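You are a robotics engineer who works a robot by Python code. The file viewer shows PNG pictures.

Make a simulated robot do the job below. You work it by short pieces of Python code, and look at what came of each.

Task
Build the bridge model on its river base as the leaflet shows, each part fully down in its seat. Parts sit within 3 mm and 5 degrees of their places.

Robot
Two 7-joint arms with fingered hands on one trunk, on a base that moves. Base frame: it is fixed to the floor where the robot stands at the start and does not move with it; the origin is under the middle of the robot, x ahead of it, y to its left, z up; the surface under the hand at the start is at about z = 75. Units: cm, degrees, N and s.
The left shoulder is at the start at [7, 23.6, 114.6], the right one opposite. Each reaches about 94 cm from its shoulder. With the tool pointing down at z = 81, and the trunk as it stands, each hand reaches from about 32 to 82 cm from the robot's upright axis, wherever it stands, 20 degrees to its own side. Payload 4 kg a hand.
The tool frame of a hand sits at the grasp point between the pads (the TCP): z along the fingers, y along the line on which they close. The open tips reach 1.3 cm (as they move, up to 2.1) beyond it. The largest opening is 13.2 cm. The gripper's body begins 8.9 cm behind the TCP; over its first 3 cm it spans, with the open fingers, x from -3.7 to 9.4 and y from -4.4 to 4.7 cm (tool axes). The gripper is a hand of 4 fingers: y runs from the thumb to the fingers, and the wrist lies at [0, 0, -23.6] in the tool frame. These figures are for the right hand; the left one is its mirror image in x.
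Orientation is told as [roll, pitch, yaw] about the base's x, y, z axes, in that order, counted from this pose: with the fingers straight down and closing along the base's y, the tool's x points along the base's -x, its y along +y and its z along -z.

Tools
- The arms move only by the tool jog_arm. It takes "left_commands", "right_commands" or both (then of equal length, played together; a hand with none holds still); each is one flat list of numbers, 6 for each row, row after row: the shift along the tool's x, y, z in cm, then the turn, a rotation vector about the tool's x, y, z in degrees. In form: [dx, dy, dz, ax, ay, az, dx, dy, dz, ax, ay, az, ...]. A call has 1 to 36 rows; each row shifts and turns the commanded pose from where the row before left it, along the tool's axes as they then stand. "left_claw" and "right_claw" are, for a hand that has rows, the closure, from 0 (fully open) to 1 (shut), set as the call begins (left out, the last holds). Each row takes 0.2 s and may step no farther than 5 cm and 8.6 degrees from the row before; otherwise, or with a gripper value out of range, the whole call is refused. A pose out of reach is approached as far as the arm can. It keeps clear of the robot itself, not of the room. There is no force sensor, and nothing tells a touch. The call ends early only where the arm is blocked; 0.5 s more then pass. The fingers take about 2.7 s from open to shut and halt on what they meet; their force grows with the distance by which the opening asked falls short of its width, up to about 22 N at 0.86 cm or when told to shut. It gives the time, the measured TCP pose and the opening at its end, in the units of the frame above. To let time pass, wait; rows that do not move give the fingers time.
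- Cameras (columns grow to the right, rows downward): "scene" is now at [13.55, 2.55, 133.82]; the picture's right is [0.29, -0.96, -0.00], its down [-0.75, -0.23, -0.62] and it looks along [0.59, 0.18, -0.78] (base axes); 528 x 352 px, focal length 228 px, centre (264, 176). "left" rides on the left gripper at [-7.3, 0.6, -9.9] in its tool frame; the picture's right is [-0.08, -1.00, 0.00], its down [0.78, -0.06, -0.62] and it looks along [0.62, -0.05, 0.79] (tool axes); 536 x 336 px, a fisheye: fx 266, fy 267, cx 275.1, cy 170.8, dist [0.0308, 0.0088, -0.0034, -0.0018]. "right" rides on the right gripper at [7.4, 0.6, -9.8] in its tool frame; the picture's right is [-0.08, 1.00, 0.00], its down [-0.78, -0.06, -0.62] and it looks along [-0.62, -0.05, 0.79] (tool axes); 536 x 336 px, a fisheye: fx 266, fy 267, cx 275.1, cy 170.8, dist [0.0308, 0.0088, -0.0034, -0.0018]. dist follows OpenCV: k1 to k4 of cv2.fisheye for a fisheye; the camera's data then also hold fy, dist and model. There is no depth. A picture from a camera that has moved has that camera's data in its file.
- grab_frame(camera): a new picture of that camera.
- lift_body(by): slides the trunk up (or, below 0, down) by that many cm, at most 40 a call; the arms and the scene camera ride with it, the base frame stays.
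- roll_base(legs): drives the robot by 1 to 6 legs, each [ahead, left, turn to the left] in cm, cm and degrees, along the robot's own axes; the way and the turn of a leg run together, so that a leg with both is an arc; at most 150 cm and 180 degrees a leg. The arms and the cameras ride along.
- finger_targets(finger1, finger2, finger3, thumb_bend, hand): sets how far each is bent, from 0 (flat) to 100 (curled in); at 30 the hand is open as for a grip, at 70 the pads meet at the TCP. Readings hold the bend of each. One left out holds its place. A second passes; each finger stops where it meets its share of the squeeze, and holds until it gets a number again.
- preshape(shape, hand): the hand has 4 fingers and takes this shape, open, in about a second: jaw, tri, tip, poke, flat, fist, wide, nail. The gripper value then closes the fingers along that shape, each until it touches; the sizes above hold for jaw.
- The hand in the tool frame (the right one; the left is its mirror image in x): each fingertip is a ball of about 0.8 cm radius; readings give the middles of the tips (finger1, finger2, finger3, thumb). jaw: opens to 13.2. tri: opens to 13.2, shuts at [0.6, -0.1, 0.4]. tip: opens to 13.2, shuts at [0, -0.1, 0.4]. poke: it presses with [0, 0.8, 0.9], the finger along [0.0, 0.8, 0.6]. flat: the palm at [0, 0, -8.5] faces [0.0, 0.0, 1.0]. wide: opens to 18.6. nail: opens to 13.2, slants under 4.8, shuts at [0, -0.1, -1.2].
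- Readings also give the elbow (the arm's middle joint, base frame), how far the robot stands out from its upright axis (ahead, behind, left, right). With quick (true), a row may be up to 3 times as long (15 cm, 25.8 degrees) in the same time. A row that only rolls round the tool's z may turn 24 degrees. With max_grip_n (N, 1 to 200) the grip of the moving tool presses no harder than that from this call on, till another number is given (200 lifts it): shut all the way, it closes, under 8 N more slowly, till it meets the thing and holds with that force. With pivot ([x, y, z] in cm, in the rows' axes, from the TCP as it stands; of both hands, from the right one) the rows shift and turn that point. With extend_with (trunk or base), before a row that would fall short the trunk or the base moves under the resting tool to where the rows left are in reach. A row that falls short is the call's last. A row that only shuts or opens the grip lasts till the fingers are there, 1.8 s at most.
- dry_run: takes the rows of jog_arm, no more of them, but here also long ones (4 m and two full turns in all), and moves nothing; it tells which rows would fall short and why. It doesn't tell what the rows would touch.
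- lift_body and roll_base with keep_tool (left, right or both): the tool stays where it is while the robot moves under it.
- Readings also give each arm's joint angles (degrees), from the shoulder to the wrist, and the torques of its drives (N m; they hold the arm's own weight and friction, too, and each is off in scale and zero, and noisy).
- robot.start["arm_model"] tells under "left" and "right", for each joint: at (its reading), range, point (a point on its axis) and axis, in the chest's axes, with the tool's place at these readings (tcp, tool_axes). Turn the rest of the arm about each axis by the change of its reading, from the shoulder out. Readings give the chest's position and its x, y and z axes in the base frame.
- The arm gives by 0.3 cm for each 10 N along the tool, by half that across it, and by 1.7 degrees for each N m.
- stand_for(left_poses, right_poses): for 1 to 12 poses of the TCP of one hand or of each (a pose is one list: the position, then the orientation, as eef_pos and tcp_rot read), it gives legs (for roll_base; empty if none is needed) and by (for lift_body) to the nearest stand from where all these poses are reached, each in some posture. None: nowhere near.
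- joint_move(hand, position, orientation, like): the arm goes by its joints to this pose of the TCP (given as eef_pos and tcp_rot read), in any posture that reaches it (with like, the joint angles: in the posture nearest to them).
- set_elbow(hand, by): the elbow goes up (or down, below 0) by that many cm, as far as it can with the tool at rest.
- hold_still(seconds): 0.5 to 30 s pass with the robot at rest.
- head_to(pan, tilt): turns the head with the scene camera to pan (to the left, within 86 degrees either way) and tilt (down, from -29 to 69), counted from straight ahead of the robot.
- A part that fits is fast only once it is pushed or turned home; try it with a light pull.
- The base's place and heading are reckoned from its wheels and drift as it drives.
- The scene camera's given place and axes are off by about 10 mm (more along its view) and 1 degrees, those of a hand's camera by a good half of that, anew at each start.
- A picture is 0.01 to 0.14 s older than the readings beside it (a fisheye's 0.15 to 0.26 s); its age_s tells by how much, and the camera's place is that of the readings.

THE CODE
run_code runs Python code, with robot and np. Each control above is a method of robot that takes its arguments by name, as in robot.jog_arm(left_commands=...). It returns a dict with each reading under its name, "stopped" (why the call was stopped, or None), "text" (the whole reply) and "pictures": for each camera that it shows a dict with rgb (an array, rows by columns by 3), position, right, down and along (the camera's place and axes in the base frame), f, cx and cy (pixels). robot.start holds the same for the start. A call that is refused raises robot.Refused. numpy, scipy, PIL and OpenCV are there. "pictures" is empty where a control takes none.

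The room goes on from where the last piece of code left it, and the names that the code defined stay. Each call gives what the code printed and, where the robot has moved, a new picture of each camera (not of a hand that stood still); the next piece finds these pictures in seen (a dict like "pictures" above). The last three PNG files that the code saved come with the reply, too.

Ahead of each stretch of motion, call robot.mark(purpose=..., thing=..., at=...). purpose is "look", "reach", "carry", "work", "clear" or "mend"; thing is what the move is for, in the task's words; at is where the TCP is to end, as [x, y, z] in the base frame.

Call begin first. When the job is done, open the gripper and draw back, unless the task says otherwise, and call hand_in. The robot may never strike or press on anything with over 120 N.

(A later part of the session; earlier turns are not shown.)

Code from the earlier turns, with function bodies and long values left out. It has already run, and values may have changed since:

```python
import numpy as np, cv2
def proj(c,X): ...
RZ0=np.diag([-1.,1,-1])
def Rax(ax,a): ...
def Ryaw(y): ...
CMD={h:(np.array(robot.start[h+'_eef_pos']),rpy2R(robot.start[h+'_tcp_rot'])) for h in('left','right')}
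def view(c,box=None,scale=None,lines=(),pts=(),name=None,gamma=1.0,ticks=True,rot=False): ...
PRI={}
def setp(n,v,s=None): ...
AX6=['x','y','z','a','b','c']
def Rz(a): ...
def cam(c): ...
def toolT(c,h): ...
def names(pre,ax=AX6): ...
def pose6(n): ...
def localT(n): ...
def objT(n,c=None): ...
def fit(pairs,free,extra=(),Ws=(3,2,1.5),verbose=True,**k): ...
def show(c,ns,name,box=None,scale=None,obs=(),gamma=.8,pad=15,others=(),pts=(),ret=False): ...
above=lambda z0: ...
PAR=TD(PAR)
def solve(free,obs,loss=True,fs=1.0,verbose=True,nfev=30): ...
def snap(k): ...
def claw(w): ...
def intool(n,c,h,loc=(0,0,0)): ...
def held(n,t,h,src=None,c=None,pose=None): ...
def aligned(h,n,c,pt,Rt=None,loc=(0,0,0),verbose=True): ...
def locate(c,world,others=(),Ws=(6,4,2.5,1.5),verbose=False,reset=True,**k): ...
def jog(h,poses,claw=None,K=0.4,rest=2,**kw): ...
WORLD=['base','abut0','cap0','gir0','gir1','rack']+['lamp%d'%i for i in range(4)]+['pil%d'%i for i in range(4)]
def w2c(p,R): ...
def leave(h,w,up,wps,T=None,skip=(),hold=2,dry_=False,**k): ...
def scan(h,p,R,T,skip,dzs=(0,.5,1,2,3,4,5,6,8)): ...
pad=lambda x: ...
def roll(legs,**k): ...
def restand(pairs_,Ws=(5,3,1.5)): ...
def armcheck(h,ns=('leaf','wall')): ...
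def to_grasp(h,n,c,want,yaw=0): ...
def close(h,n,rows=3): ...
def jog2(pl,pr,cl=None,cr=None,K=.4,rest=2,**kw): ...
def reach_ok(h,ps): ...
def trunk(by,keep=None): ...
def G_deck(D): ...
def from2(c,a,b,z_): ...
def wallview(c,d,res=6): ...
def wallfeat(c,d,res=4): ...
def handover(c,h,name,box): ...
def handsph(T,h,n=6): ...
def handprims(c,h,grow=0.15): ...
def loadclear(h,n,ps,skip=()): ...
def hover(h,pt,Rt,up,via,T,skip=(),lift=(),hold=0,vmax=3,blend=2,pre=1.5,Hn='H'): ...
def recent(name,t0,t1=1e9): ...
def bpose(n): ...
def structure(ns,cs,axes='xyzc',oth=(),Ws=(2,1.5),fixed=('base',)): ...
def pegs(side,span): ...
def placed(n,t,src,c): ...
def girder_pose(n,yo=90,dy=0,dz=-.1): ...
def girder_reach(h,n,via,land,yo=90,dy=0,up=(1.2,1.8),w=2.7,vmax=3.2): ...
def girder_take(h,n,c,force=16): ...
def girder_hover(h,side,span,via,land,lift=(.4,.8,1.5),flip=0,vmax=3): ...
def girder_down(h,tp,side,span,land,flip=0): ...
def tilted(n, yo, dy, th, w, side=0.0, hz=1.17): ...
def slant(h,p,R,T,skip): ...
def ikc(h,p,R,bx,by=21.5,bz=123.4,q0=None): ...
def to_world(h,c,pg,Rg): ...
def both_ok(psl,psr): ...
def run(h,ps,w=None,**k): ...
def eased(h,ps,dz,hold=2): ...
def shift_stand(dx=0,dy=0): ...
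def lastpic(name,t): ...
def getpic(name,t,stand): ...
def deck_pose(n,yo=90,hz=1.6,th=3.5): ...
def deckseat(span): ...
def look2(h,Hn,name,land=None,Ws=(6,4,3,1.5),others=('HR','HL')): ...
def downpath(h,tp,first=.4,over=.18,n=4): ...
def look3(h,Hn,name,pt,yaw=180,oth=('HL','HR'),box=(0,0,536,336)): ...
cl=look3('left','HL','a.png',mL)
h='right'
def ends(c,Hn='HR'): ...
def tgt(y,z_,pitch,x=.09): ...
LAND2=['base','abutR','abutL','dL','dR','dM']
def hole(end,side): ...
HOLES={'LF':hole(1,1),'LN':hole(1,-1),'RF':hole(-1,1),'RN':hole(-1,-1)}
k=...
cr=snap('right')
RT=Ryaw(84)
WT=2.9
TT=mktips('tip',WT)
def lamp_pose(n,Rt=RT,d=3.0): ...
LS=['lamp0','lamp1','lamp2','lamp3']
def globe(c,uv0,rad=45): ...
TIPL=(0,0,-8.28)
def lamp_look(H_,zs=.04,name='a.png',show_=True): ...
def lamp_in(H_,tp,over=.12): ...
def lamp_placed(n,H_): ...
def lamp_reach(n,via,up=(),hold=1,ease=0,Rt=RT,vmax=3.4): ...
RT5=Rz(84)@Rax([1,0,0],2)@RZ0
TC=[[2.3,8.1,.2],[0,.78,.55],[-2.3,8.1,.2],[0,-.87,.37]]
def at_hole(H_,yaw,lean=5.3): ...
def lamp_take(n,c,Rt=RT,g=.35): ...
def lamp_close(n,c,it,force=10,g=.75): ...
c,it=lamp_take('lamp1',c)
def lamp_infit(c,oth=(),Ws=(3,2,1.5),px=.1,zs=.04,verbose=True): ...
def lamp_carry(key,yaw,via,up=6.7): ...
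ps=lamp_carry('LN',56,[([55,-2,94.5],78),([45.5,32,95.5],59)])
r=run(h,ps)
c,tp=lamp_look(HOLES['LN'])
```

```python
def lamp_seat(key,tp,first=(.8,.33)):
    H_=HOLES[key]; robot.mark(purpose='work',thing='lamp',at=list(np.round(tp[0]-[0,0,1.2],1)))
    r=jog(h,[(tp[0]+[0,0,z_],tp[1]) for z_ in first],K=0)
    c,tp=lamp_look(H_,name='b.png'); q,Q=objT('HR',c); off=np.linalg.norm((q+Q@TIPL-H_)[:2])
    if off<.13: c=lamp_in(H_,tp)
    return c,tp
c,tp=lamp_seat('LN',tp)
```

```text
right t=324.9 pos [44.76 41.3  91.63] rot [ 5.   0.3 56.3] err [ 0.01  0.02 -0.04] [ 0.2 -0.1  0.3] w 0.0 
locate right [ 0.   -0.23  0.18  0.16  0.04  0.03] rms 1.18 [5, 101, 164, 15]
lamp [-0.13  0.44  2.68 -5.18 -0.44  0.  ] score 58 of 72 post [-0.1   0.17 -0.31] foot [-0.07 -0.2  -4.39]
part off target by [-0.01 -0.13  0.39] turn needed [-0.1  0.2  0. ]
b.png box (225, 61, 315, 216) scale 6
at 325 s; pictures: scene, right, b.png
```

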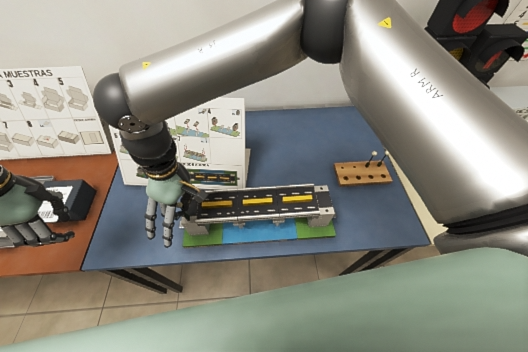

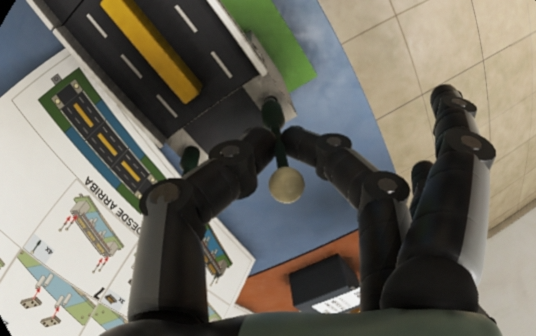

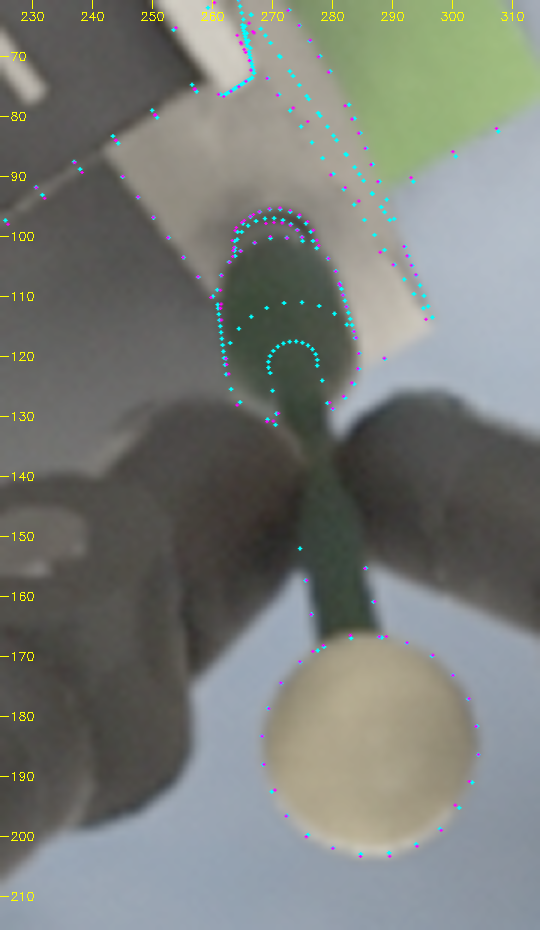

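```python
def insert(h,tp,depth,step=.3,over=.15,first=None):
    p,R=CMD[h]; z0=p[2]; z1=tp[0][2]-depth-over; ps=[(np.r_[tp[0][:2],z0-min(.1,max(0,(z0-tp[0][2])*.25))],tp[1])]*2
    zz=ps[0][0][2]; n=int(np.ceil((zz-z1)/step))
    ps+=[(np.r_[tp[0][:2],zz+(z1-zz)*(k+1)/n],tp[1]) for k in range(n)]
    return jog(h,ps,K=0)
tp2=(np.r_[CMD[h][0][:2]+.85*(tp[0]-CMD[h][0])[:2],tp[0][2]],tp[1])
c=lamp_in(HOLES['LN'],tp2)
```

```text
right t=327.4 pos [44.8  41.43 90.02] rot [ 4.6  0.9 56.1] err [0.03 0.02 0.04] [-0.4 -0.3  0.1] w 0.02 
[18.96, 2.22, 8.31, 0.17, -0.31, 0.12, 0.14] [[2.3, 8.11, 0.2], [-0.04, 0.92, 0.44], [-2.31, 8.0, 0.3], [-0.02, -0.76, 0.36]]
locate right [ 0.12 -0.22  0.08  0.16  0.    0.1 ] rms 1.23 [5, 84, 179, 26]
lamp [-0.16  0.41  2.75 -4.64 -0.45  0.  ] score 42 of 58 post [-0.13  0.16 -0.24] foot [-0.1  -0.17 -4.33]
slip 0.07 foot off (base axes) [ 0.06 -0.01 -0.02] lean 0.4
a.png box (227, 69, 317, 224) scale 6
at 327 s; pictures: scene, right, a.png
```

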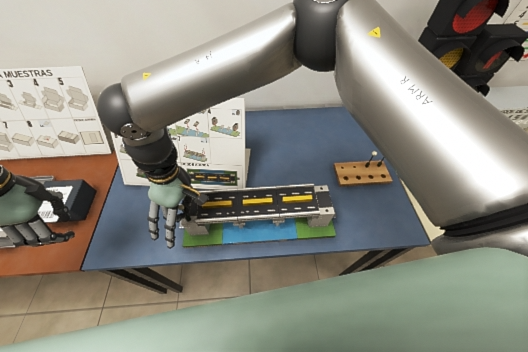

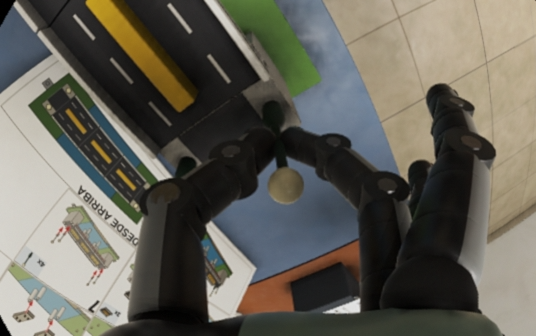

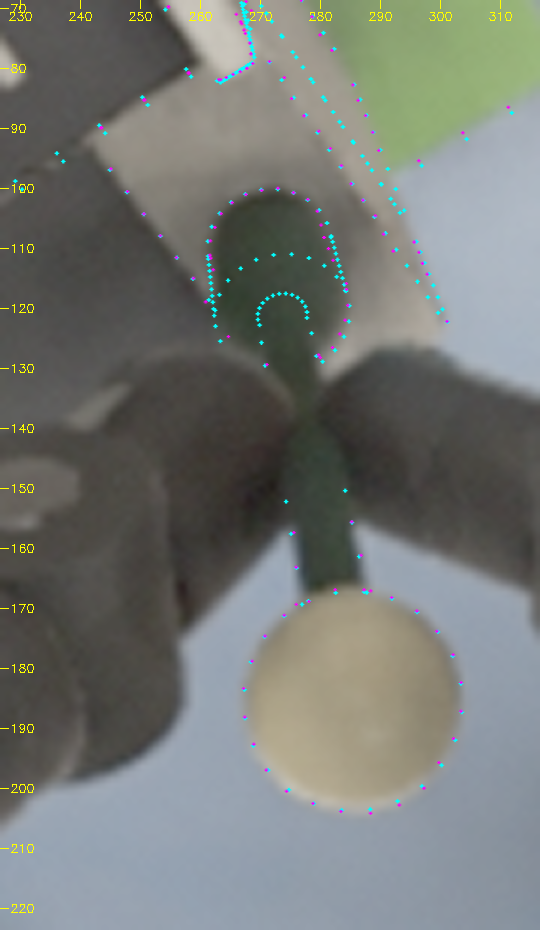

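```python
lamp_placed('lLN',HOLES['LN']); p,R=toolT(c,h)
c=lamp_reach('lamp2',[w2c(p+[.6,-3,6.4],Rz(57)@Rax([1,0,0],4)@RZ0),w2c([56,-10,93],Ryaw(81))],up=(.8,1.6,2.2),hold=3)
s=snap('scene'); ob=locate(s,LAND2,WORLD,sel=above(75.3)); show(s,['lLF','lLN'],'b.png',box=(160,165,235,240),others=WORLD)
```

```text
29 rows; clearance [('lamp2', (0.89, 27)), ('lLN', (1.04, 5)), ('lLF', (2.95, 5)), ('lamp3', (3.44, 27)), ('rack', (4.23, 28))]
right t=335.6 pos [ 58.39 -18.96  82.39] rot [-0.1  0.1 83.7] err [ 0.08 -0.02  0.16] [-0.1 -0.1 -0.2] w 2.89 
locate right [ 0.04 -0.23 -0.04  0.09  0.24 -0.3 ] rms 0.72 [42, 70, 59]
(array([ 0.24,  0.04, -1.52]), array([ -0. ,   0.1, -83.6])) [[2.31, 10.02, -1.09], [0.02, 2.35, 0.49], [-2.25, 10.29, -1.19], [-0.08, -2.42, 0.36]]
a.png box (130, 0, 420, 290) scale 3
locate scene [ 0.1   0.04  0.05  0.02  0.06 -0.12] rms 1.10 [51, 90, 83, 107, 99, 89]
b.png box (160, 165, 235, 240) scale 10
at 336 s; pictures: scene, right, a.png, b.png
```

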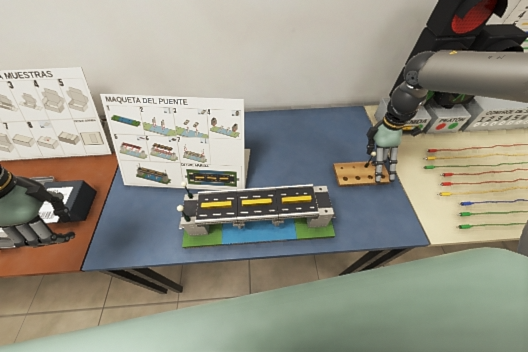

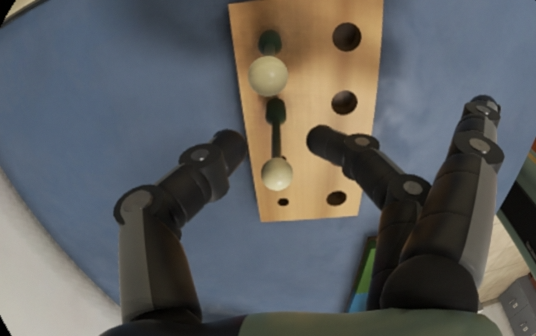

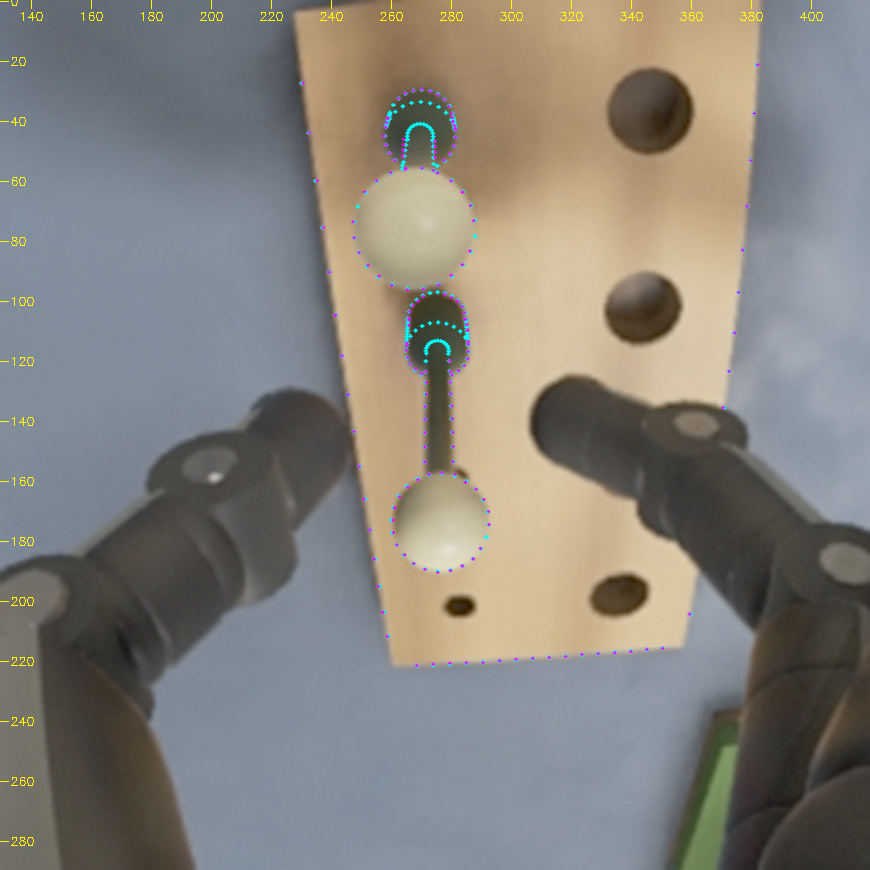

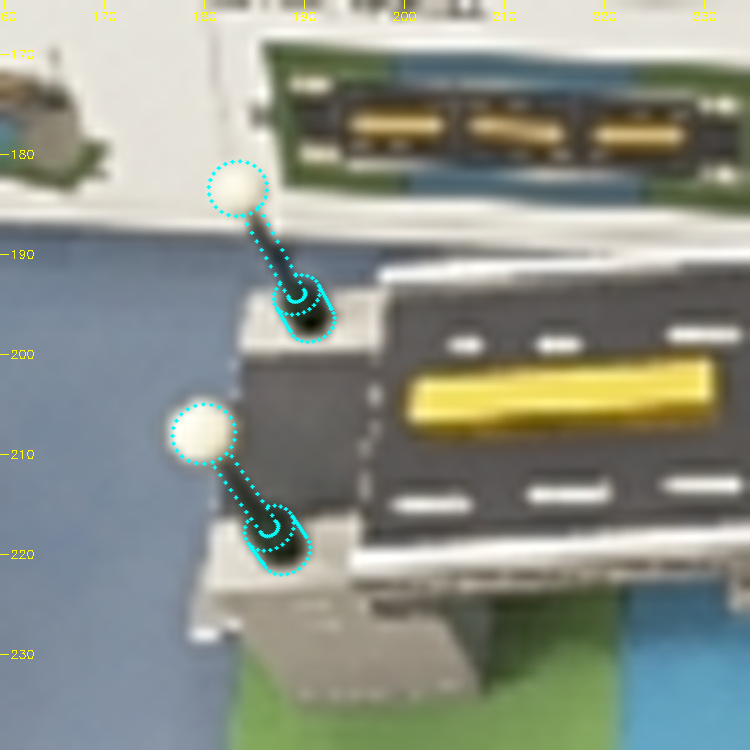

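```python
c,it=lamp_take('lamp2',c,g=.45)
assert abs(it[0][0])<.35
c=lamp_close('lamp2',c,it)
ps=lamp_carry('RF',84,[([53,-8,94.3],84)])
```

```text
move [-0.12  0.12 -1.1 ]
right t=336.7 pos [ 58.14 -18.98  81.18] rot [ 0.   0.  84.4] err [-0.08 -0.15 -0.02] [0.  0.1 0.1] w 2.89 
locate right [ 0.13 -0.03  0.02  0.05  0.24 -0.38] rms 0.81 [40, 70, 60]
post in tool (array([ 0.01, -0.11, -0.33]), array([ -0. ,   0. , -84.1]))
right t=339.6 pos [ 58.14 -18.99  81.2 ] rot [ 0.   0.  84.4] err [-0.08 -0.16 -0.  ] [0.  0.1 0.1] w 0.1 
[[2.34, 8.3, 0.05], [0.0, 0.93, 0.51], [-2.32, 8.37, 0.08], [0.01, -0.81, 0.39]]
locate right [ 0.1  -0.03  0.01  0.1   0.08 -0.2 ] rms 0.67 [36, 61]
lamp [ 0.11  0.35  2.69 -3.83  0.21  0.  ] score 49 of 59 post [ 0.1   0.15 -0.3 ] foot [ 0.08 -0.12 -4.39]
a.png box (200, 60, 350, 220) scale 6
16 rows; clearance [('lamp3', (2.92, 3)), ('dR', (4.76, 15)), ('abutR', (5.36, 15)), ('rack', (6.14, 3)), ('gRF', (6.86, 15))]
load clearance [('abutR', (1.14, 11)), ('dR', (1.91, 11)), ('gRF', (2.82, 11)), ('lamp3', (3.3, 0))]
at 340 s; pictures: scene, right, a.png
```

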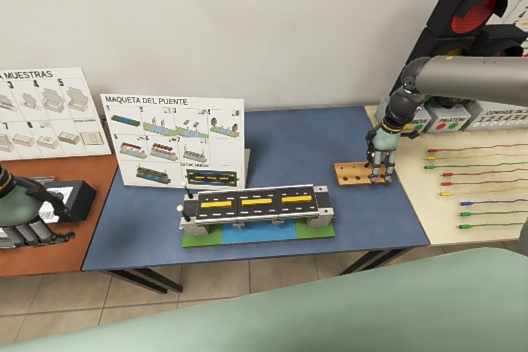

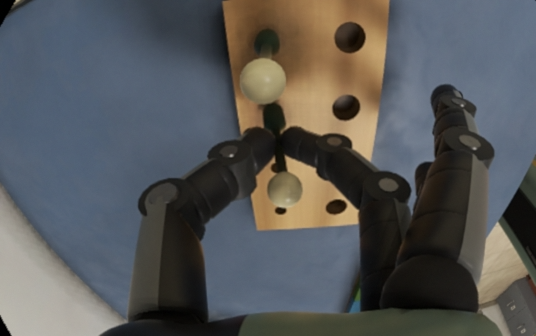

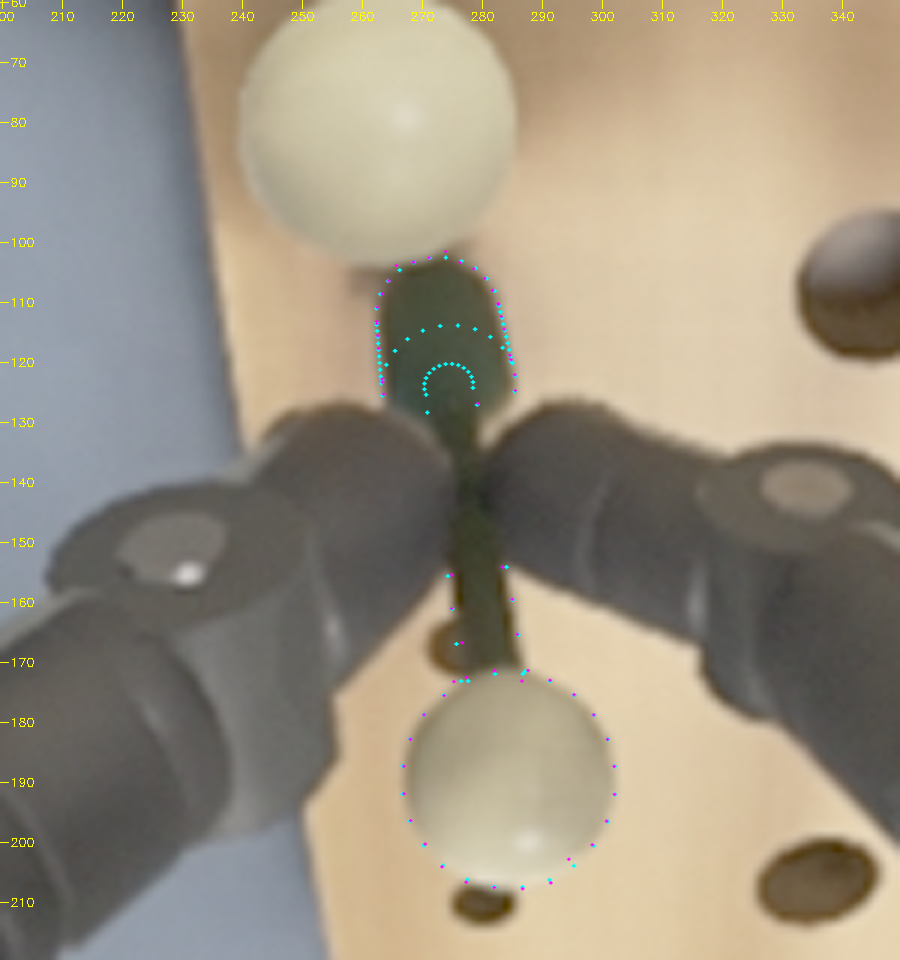

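```python
r=run(h,ps); print(r['right_fingertips']); c,tp=lamp_look(HOLES['RF']); show(c,['HR']+LAND2,'b.png',gamma=.55,others=WORLD,box=(170,0,430,330))
```

```text
right t=344.3 pos [47.53  3.62 92.46] rot [ 5.5  0.  84. ] err [-0.03 -0.08 -0.01] [0.  0.2 0.1] w 0.11 
[[2.28, 8.43, 0.1], [0.0, 0.93, 0.51], [-2.31, 8.41, 0.04], [0.01, -0.81, 0.39]]
locate right [ 0.04  0.02 -0.01  0.04 -0.04 -0.33] rms 1.09 [33, 177, 9, 137, 137, 216]
lamp [ 0.13  0.36  2.7  -4.05 -0.16  0.  ] score 54 of 70 post [ 0.14  0.15 -0.29] foot [ 0.15 -0.14 -4.38]
part off target by [-0.14  0.19  1.11] turn needed [-0.3 -1.3  0. ]
a.png box (222, 56, 312, 211) scale 6
b.png box (170, 0, 430, 330) scale 3
at 344 s; pictures: scene, right, a.png, b.png
```

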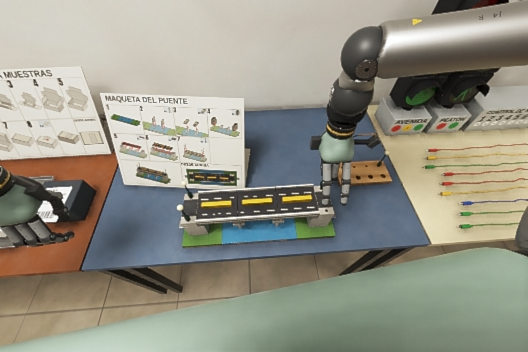

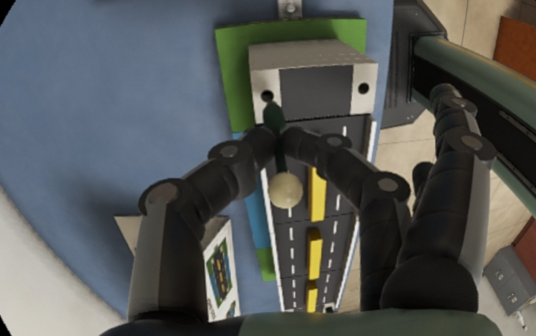

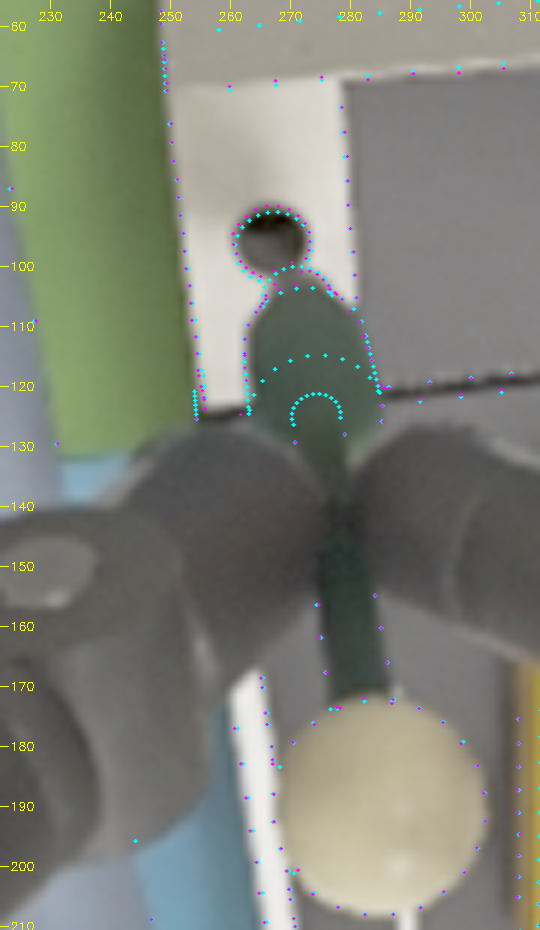

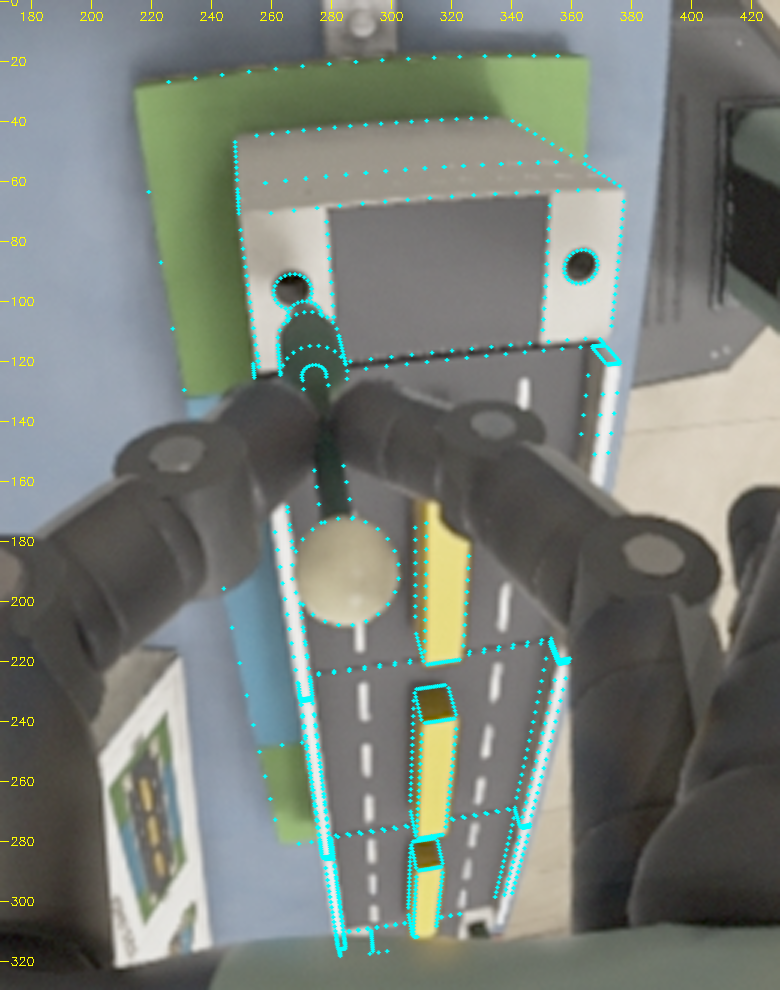

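```python
ob=fit([('abutR',c,WORLD+['HR'],dict(sel=above(85.7)))],names('abutR','xyc'),Ws=(2,1.5)); print(bpose('abutR'))
HOLES['RF']=hole(-1,1); HOLES['RN']=hole(-1,-1); tp=aligned(h,'HR',c,HOLES['RF'],None,loc=TIPL)
c,tp=lamp_seat('RF',tp)
```

```text
rms 0.84 n 127
   abutR x=44.00(0.00) y=4.96(0.01) c=-6.55(0.09)
(array([ -0.02, -17.63,   9.13]), array([ 0. ,  0. , -0.4]))
part off target by [-0.14  0.25  1.11] turn needed [-0.3 -1.3  0. ]
right t=345.2 pos [47.4   3.3  91.67] rot [ 4.1  0.  83.8] err [-0.16 -0.15 -0.03] [ 0.2  0.1 -0.2] w 0.11 
locate right [ 0.12  0.06  0.01 -0.15 -0.01 -0.23] rms 1.03 [31, 169, 103, 126, 184]
lamp [ 0.15  0.36  2.69 -3.99 -0.09  0.  ] score 57 of 69 post [ 0.15  0.16 -0.3 ] foot [ 0.16 -0.13 -4.39]
part off target by [-0.04 -0.08  0.34] turn needed [ 0.1 -0.1  0. ]
b.png box (225, 64, 315, 219) scale 6
right t=347.3 pos [47.54  3.58 90.21] rot [ 4.   0.  83.8] err [-0.06  0.06  0.15] [ 0.1  0.1 -0.1] w 0.1 
[17.71, -2.17, 7.04, 0.57, -0.36, 0.24, 0.03] [[2.28, 8.43, 0.1], [0.0, 0.93, 0.51], [-2.26, 8.43, 0.05], [0.01, -0.81, 0.39]]
locate right [ 0.09 -0.02 -0.05  0.    0.11 -0.26] rms 1.05 [33, 150, 52, 132, 166]
lamp [ 0.18  0.37  2.76 -3.98  0.59  0.  ] score 50 of 56 post [ 0.15  0.16 -0.23] foot [ 0.1  -0.12 -4.32]
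slip 0.08 foot off (base axes) [ 0.01 -0.05  0.02] lean 0.7
a.png box (227, 73, 317, 228) scale 6
at 347 s; pictures: scene, right, b.png, a.png
```

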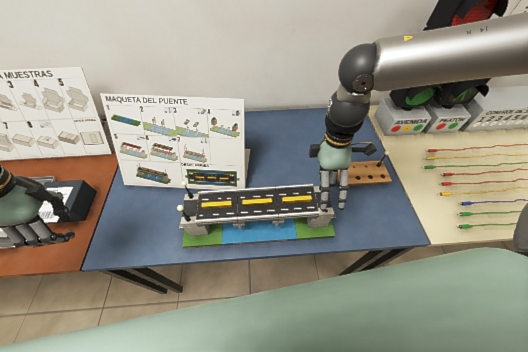

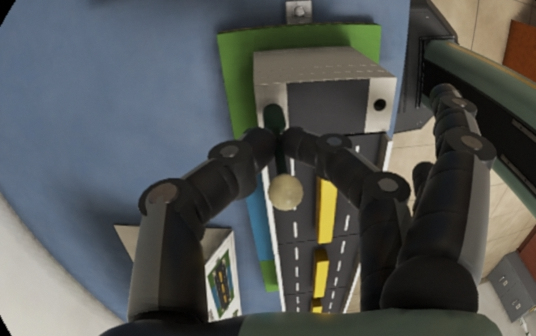

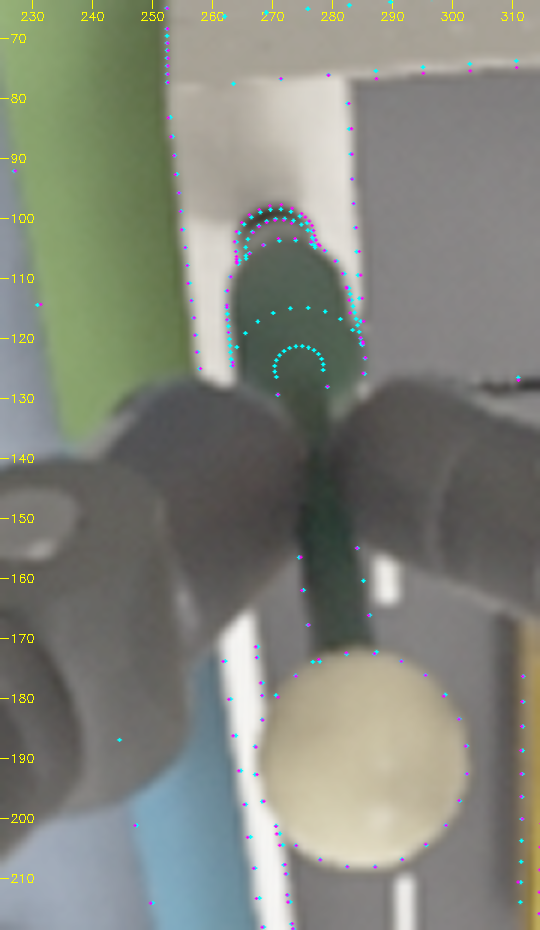

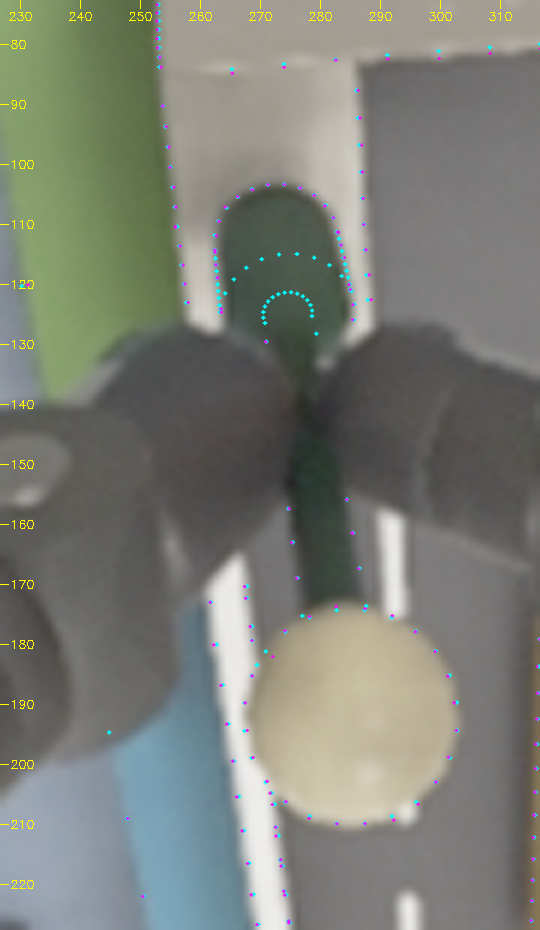

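```python
lamp_placed('lRF',HOLES['RF']); p,R=toolT(c,h)
c=lamp_reach('lamp3',[w2c(p+[.3,-3,6.2],RT5),w2c([54.5,-16,93],RT)],up=(.8,1.6,2.2),hold=3)
s=snap('scene'); ob=locate(s,LAND2,WORLD,sel=above(75.3)); show(s,['lRF'],'b.png',box=(290,155,365,230),others=WORLD)
for yaw in (50,56,112,118):
    p,R=at_hole(HOLES['RN'],yaw); print(yaw,scan(h,p,R,TT,[])[:2],scan(h,p,R,TC,[])[:2],ikc('right',p,R,4.9,27.35)[:2])
```

```text
19 rows; clearance [('lamp3', (0.9, 17)), ('lRF', (1.02, 5)), ('rack', (4.21, 18)), ('dR', (6.89, 5)), ('abutR', (7.58, 5))]
right t=353.5 pos [ 57.79 -23.34  82.2 ] rot [ 0.   0.  83.9] err [-0.   -0.07 -0.02] [ 0.  0. -0.] w 2.74 
locate right [ 0.01 -0.26  0.    0.06  0.13 -0.08] rms 0.48 [57, 71]
(array([ 0.26, -0.06, -1.35]), array([  0.,   0., -84.])) [[2.27, 10.24, -1.19], [-0.07, 2.34, 0.64], [-2.3, 10.28, -1.25], [-0.04, -2.4, 0.4]]
a.png box (130, 0, 420, 290) scale 3
locate scene [ 0.14 -0.02  0.02  0.06  0.1  -0.08] rms 1.24 [51, 87, 84, 112, 97, 87]
b.png box (290, 155, 365, 230) scale 10
50 [('lRF', 1.96), ('dR', 2.63)] [('lRF', 2.07), ('dR', 2.66)] ('err 0.00 margin 9', array([ 110.,   54., -119.,  135.,  -70.,    5.,   28.]))
56 [('lRF', 1.42), ('dR', 2.72)] [('lRF', 1.59), ('dR', 2.69)] ('err 0.00 margin 10', array([ 110.,   53., -120.,  134.,  -71.,    5.,   22.]))
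112 [('lRF', 1.52), ('dR', 2.62)] [('lRF', 1.68), ('dR', 2.8)] ('err 0.00 margin 10', array([ 113.,   46., -123.,  134.,  -70.,    6.,  -29.]))
118 [('lRF', 2.06), ('dR', 2.51)] [('lRF', 2.16), ('dR', 2.75)] ('err 0.00 margin 10', array([ 114.,   46., -124.,  134.,  -70.,    5.,  -35.]))
at 354 s; pictures: scene, right, a.png, b.png
```

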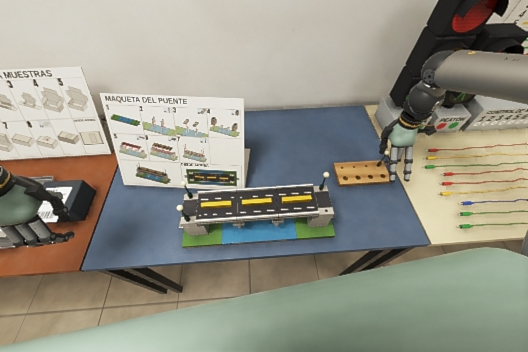

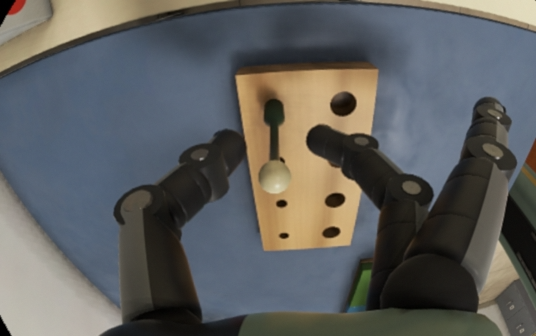

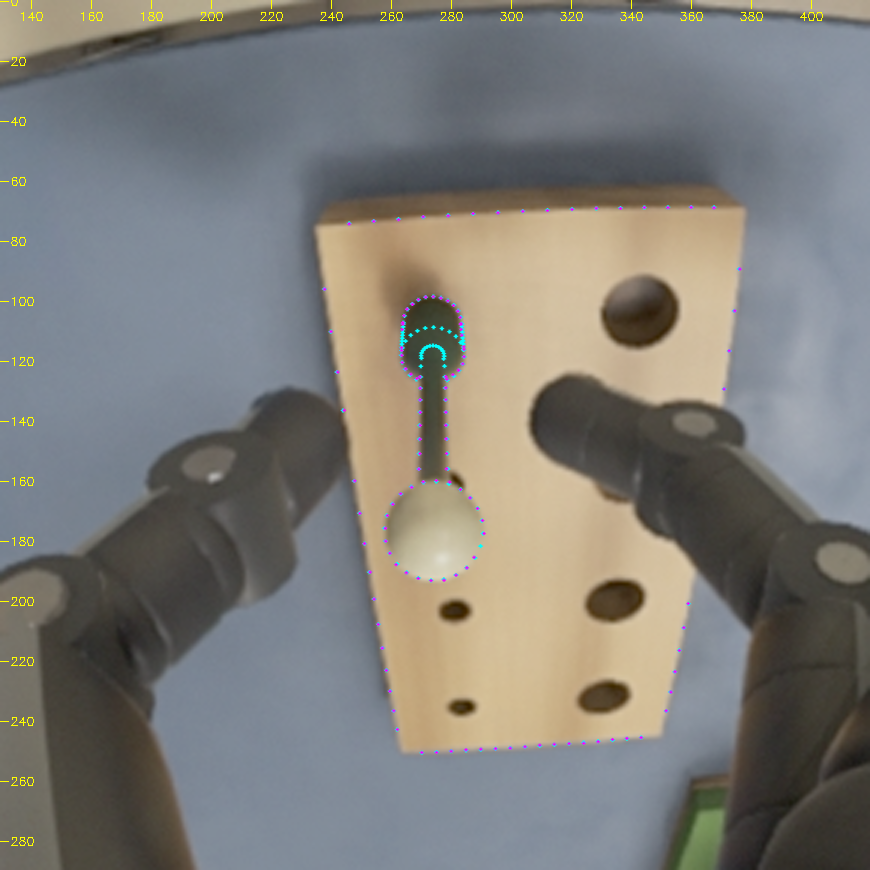

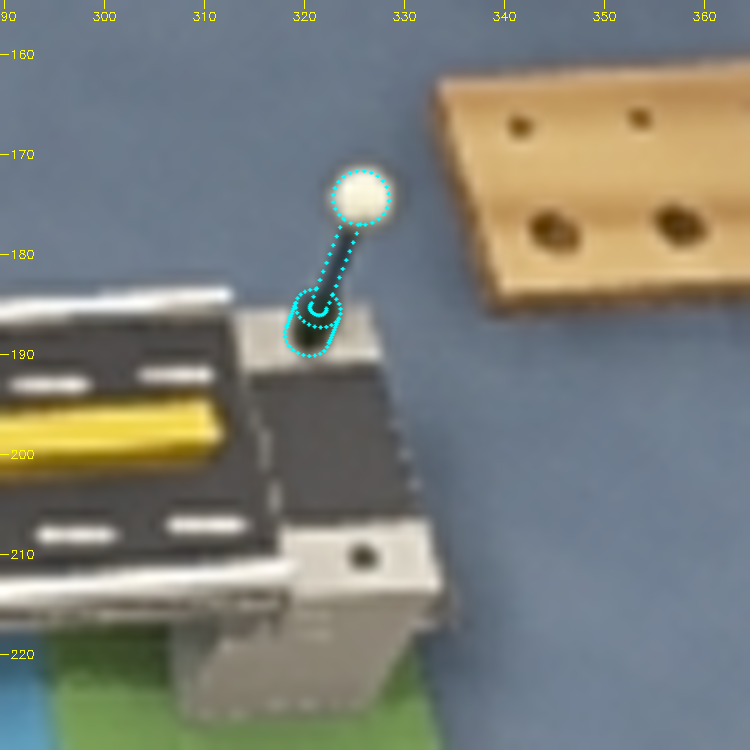

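```python
c,it=lamp_take('lamp3',c,g=.45)
assert abs(it[0][0])<.35
c=lamp_close('lamp3',c,it)
ps=lamp_carry('RN',54,[([46,-9,94.3],62)])
```

```text
move [-0.03  0.12 -0.93]
right t=354.6 pos [ 57.87 -23.24  81.28] rot [ 0.1  0.  84. ] err [ 0.11 -0.06  0.  ] [0.  0.2 0.1] w 2.74 
locate right [ 0.03 -0.09 -0.04  0.08  0.1  -0.14] rms 0.61 [56, 74]
post in tool (array([-0.01, -0.05, -0.46]), array([  0.,  -0., -84.]))
right t=356.9 pos [ 57.88 -23.24  81.29] rot [ 0.1  0.  84. ] err [ 0.12 -0.06  0.01] [0.  0.2 0.1] w 0.01 
[[2.29, 9.1, -0.27], [0.01, 0.75, 0.64], [-2.31, 8.76, -0.24], [-0.04, -0.96, 0.45]]
locate right [ 0.02 -0.1  -0.05  0.03 -0.   -0.06] rms 0.57 [51]
lamp [-0.06  0.18  2.6  -2.38 -0.07  0.  ] score 50 of 59 post [-0.06  0.05 -0.4 ] foot [-0.05 -0.12 -4.49]
a.png box (200, 60, 350, 220) scale 6
18 rows; clearance [('lRF', (2.58, 17)), ('dR', (4.7, 17)), ('abutR', (5.36, 17)), ('rack', (6.22, 3)), ('gRN', (6.83, 17))]
load clearance [('abutR', (1.03, 13)), ('dR', (1.72, 13)), ('gRN', (2.81, 13)), ('rack', (3.52, 0))]
at 357 s; pictures: scene, right, a.png
```

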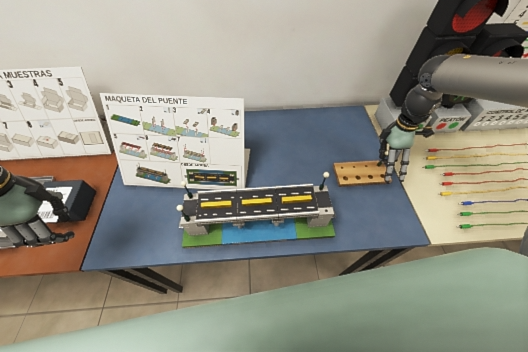

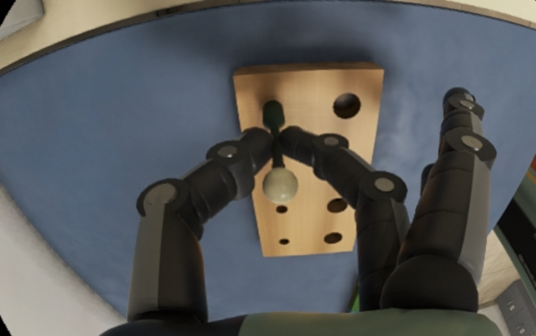

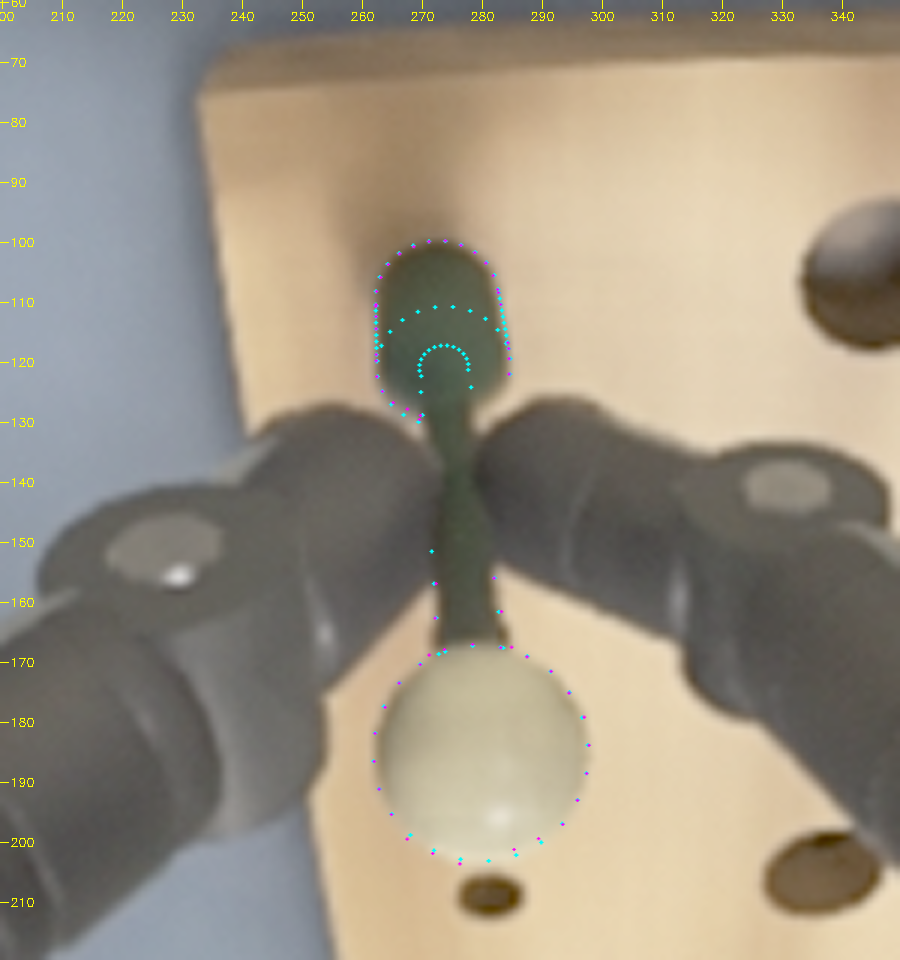

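```python
r=run(h,ps); print(r['right_fingertips']); c,tp=lamp_look(HOLES['RN'])
```

```text
right t=361.7 pos [40.43  4.3  92.53] rot [ 5.3  0.  54. ] err [-0.17 -0.09  0.06] [-0.   0.   0.1] w 0.01 
[[2.29, 9.1, -0.27], [0.01, 0.75, 0.64], [-2.34, 8.39, 0.11], [-0.04, -0.96, 0.45]]
locate right [ 0.15 -0.02  0.07  0.03  0.13 -0.29] rms 1.12 [26, 121, 49, 105, 155]
lamp [-0.08  0.38  2.55 -6.29  0.04  0.  ] score 49 of 66 post [-0.08  0.05 -0.43] foot [-0.08 -0.4  -4.5 ]
part off target by [ 0.05 -0.14  1.11] turn needed [0.6 0.7 0. ]
a.png box (221, 56, 311, 211) scale 6
at 362 s; pictures: scene, right, a.png
```

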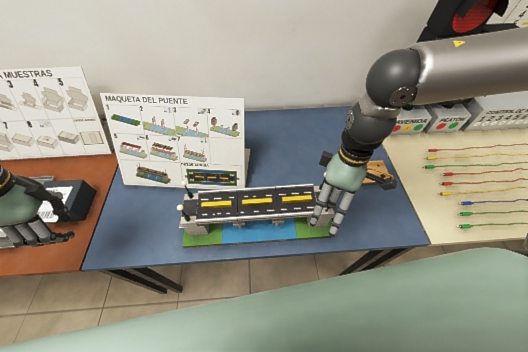

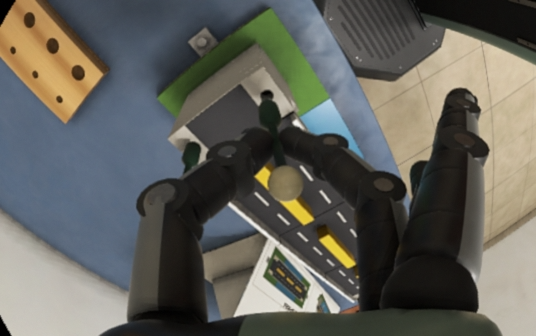

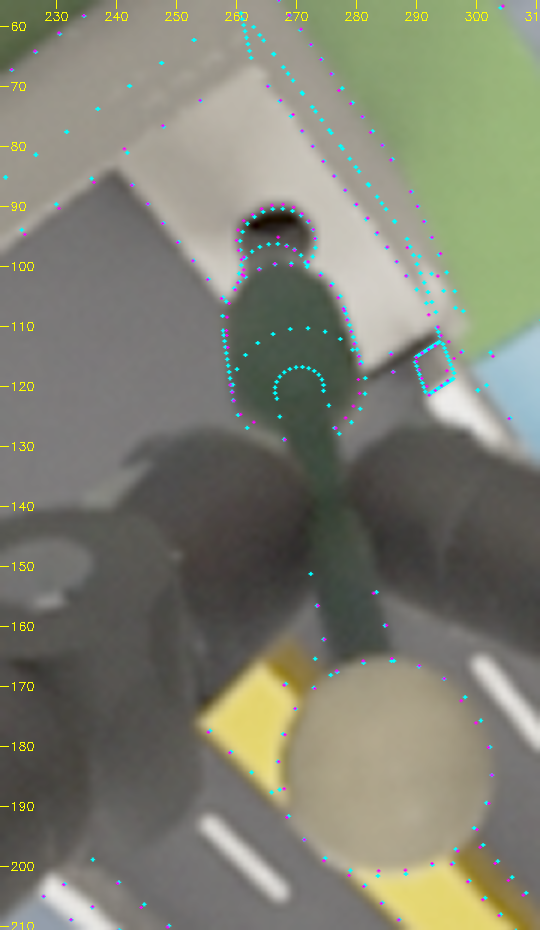

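```python
c,tp=lamp_seat('RN',tp)
```

```text
right t=362.6 pos [40.55  4.5  91.65] rot [ 6.  -0.1 54. ] err [ 0.    0.07 -0.06] [-0.1 -0.2  0. ] w 0.01 
locate right [ 0.16 -0.07  0.11  0.14  0.18 -0.27] rms 1.10 [23, 121, 42, 126, 154]
lamp [-0.07  0.4   2.52 -6.42 -0.16  0.  ] score 58 of 69 post [-0.06  0.06 -0.46] foot [-0.05 -0.4  -4.53]
part off target by [ 0.1  -0.05  0.22] turn needed [-0.1  0.3  0. ]
b.png box (222, 60, 312, 215) scale 6
right t=364.7 pos [40.57  4.35 90.15] rot [ 6.5  0.  54.1] err [ 0.09 -0.14 -0.04] [ 0.2 -0.   0.1] w 0.01 
[16.3, -3.0, 5.91, 0.73, -0.39, 0.31, 0.24] [[2.29, 9.1, -0.27], [0.01, 0.75, 0.64], [-2.34, 8.39, 0.11], [-0.04, -0.96, 0.45]]
locate right [ 0.    0.04  0.01  0.11  0.08 -0.4 ] rms 1.15 [24, 103, 20, 139, 148]
lamp [-0.07  0.43  2.58 -6.8  -0.11  0.  ] score 39 of 47 post [-0.07  0.07 -0.4 ] foot [-0.06 -0.41 -4.47]
slip 0.06 foot off (base axes) [-0.06  0.01 -0.09] lean 0.2
a.png box (221, 70, 311, 225) scale 6
at 365 s; pictures: scene, right, b.png, a.png
```

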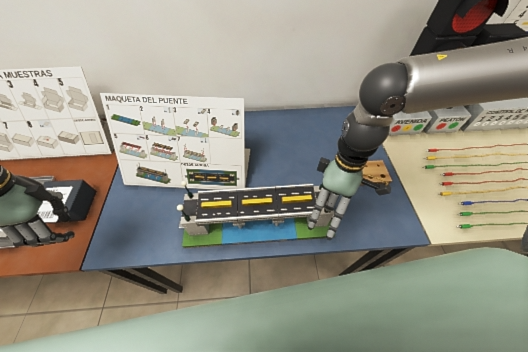

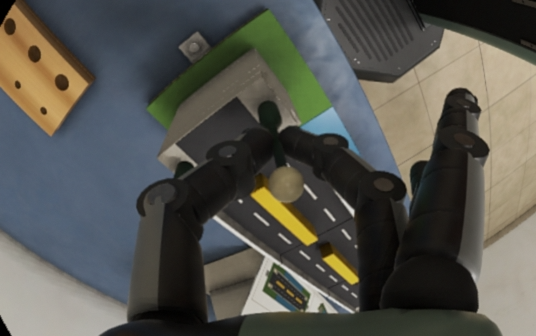

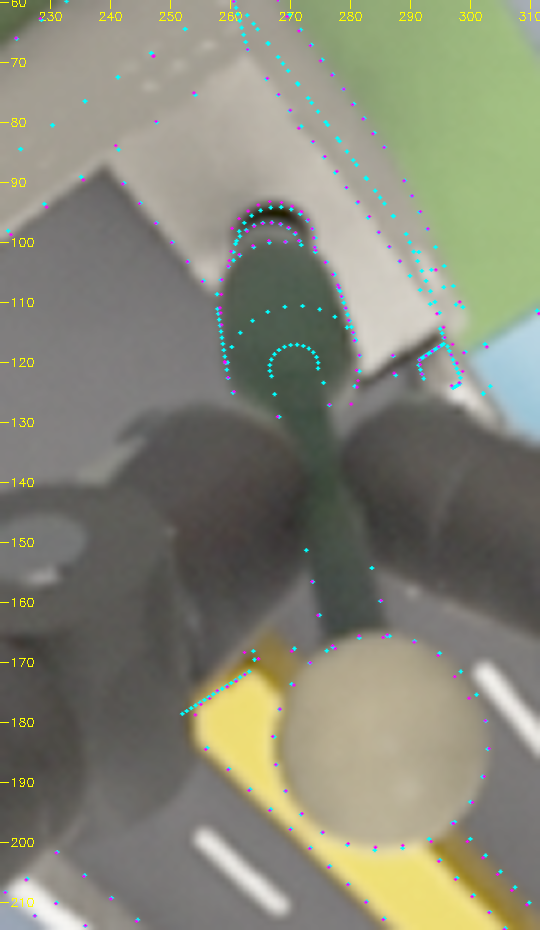

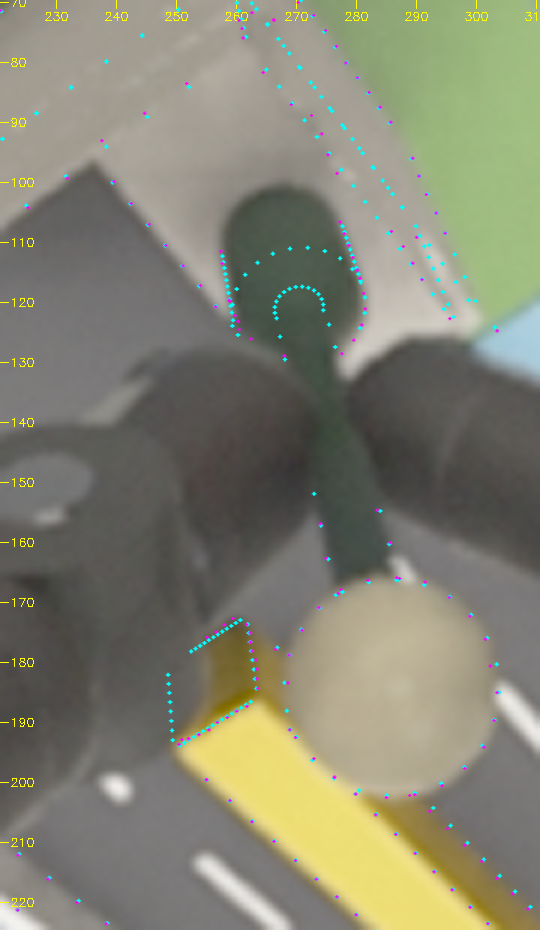

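```python
lamp_placed('lRN',HOLES['RN']); p,R=toolT(c,h)
robot.mark(purpose='clear',thing='lamp',at=[45,-17,98])
ps=leave(h,WT,[.8,1.6,2.2],[w2c(p+[.3,-2,7],Rz(56)@Rax([1,0,0],5)@RZ0),w2c([45,-17,98],Ryaw(76))],TT,hold=3,vmax=3.2,blend=2,dry_=True); assert reach_ok(h,ps)
k=next(i for i,(q,_) in enumerate(ps) if q[2]>96.3); print(k,len(ps))
r=jog(h,ps[:k+1],claw(WT),K=0,rest=0)
r=jog2([CMD['left']],ps[k+1:],13.2,13.2,rest=4)
s=snap('scene'); cr=snap('right'); cl=snap('left')
view(s,(160,150,350,260),name='a.png',gamma=.8); view(cr,name='b.png',gamma=.7,scale=3); view(cl,name='c.png',gamma=.7,scale=3)
```

```text
15 rows; clearance [('lRN', (1.02, 5)), ('lRF', (3.25, 5)), ('dR', (7.08, 5)), ('abutR', (7.47, 5)), ('gRN', (9.14, 5))]
right hand would fall short: row 15 (row 15: joint 3, 5 at its end (1 is at the shoulder); short by 1.0 cm and 1.0 degrees; another posture of the arm reaches the last pose; with extend_with the robot looks for a place from which the rows are in reach)
right fingertips at the last pose, as now bent (base frame): [[35.7, -17.1, 98.3], [44.3, -16.8, 97.4], [37.6, -12.8, 97.9], [46.0, -17.3, 97.6]]
Traceback (most recent call last):
  File "code173", line 3, in <module>
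    ps=leave(h,WT,[.8,1.6,2.2],[w2c(p+[.3,-2,7],Rz(56)@Rax([1,0,0],5)@RZ0),w2c([45,-17,98],Ryaw(76))],TT,hold=3,vmax=3.2,blend=2,dry_=True); assert reach_ok(h,ps)
                                                                                                                                                    ~~~~~~~~^^^^^^
AssertionError
at 365 s; pictures: scene
```

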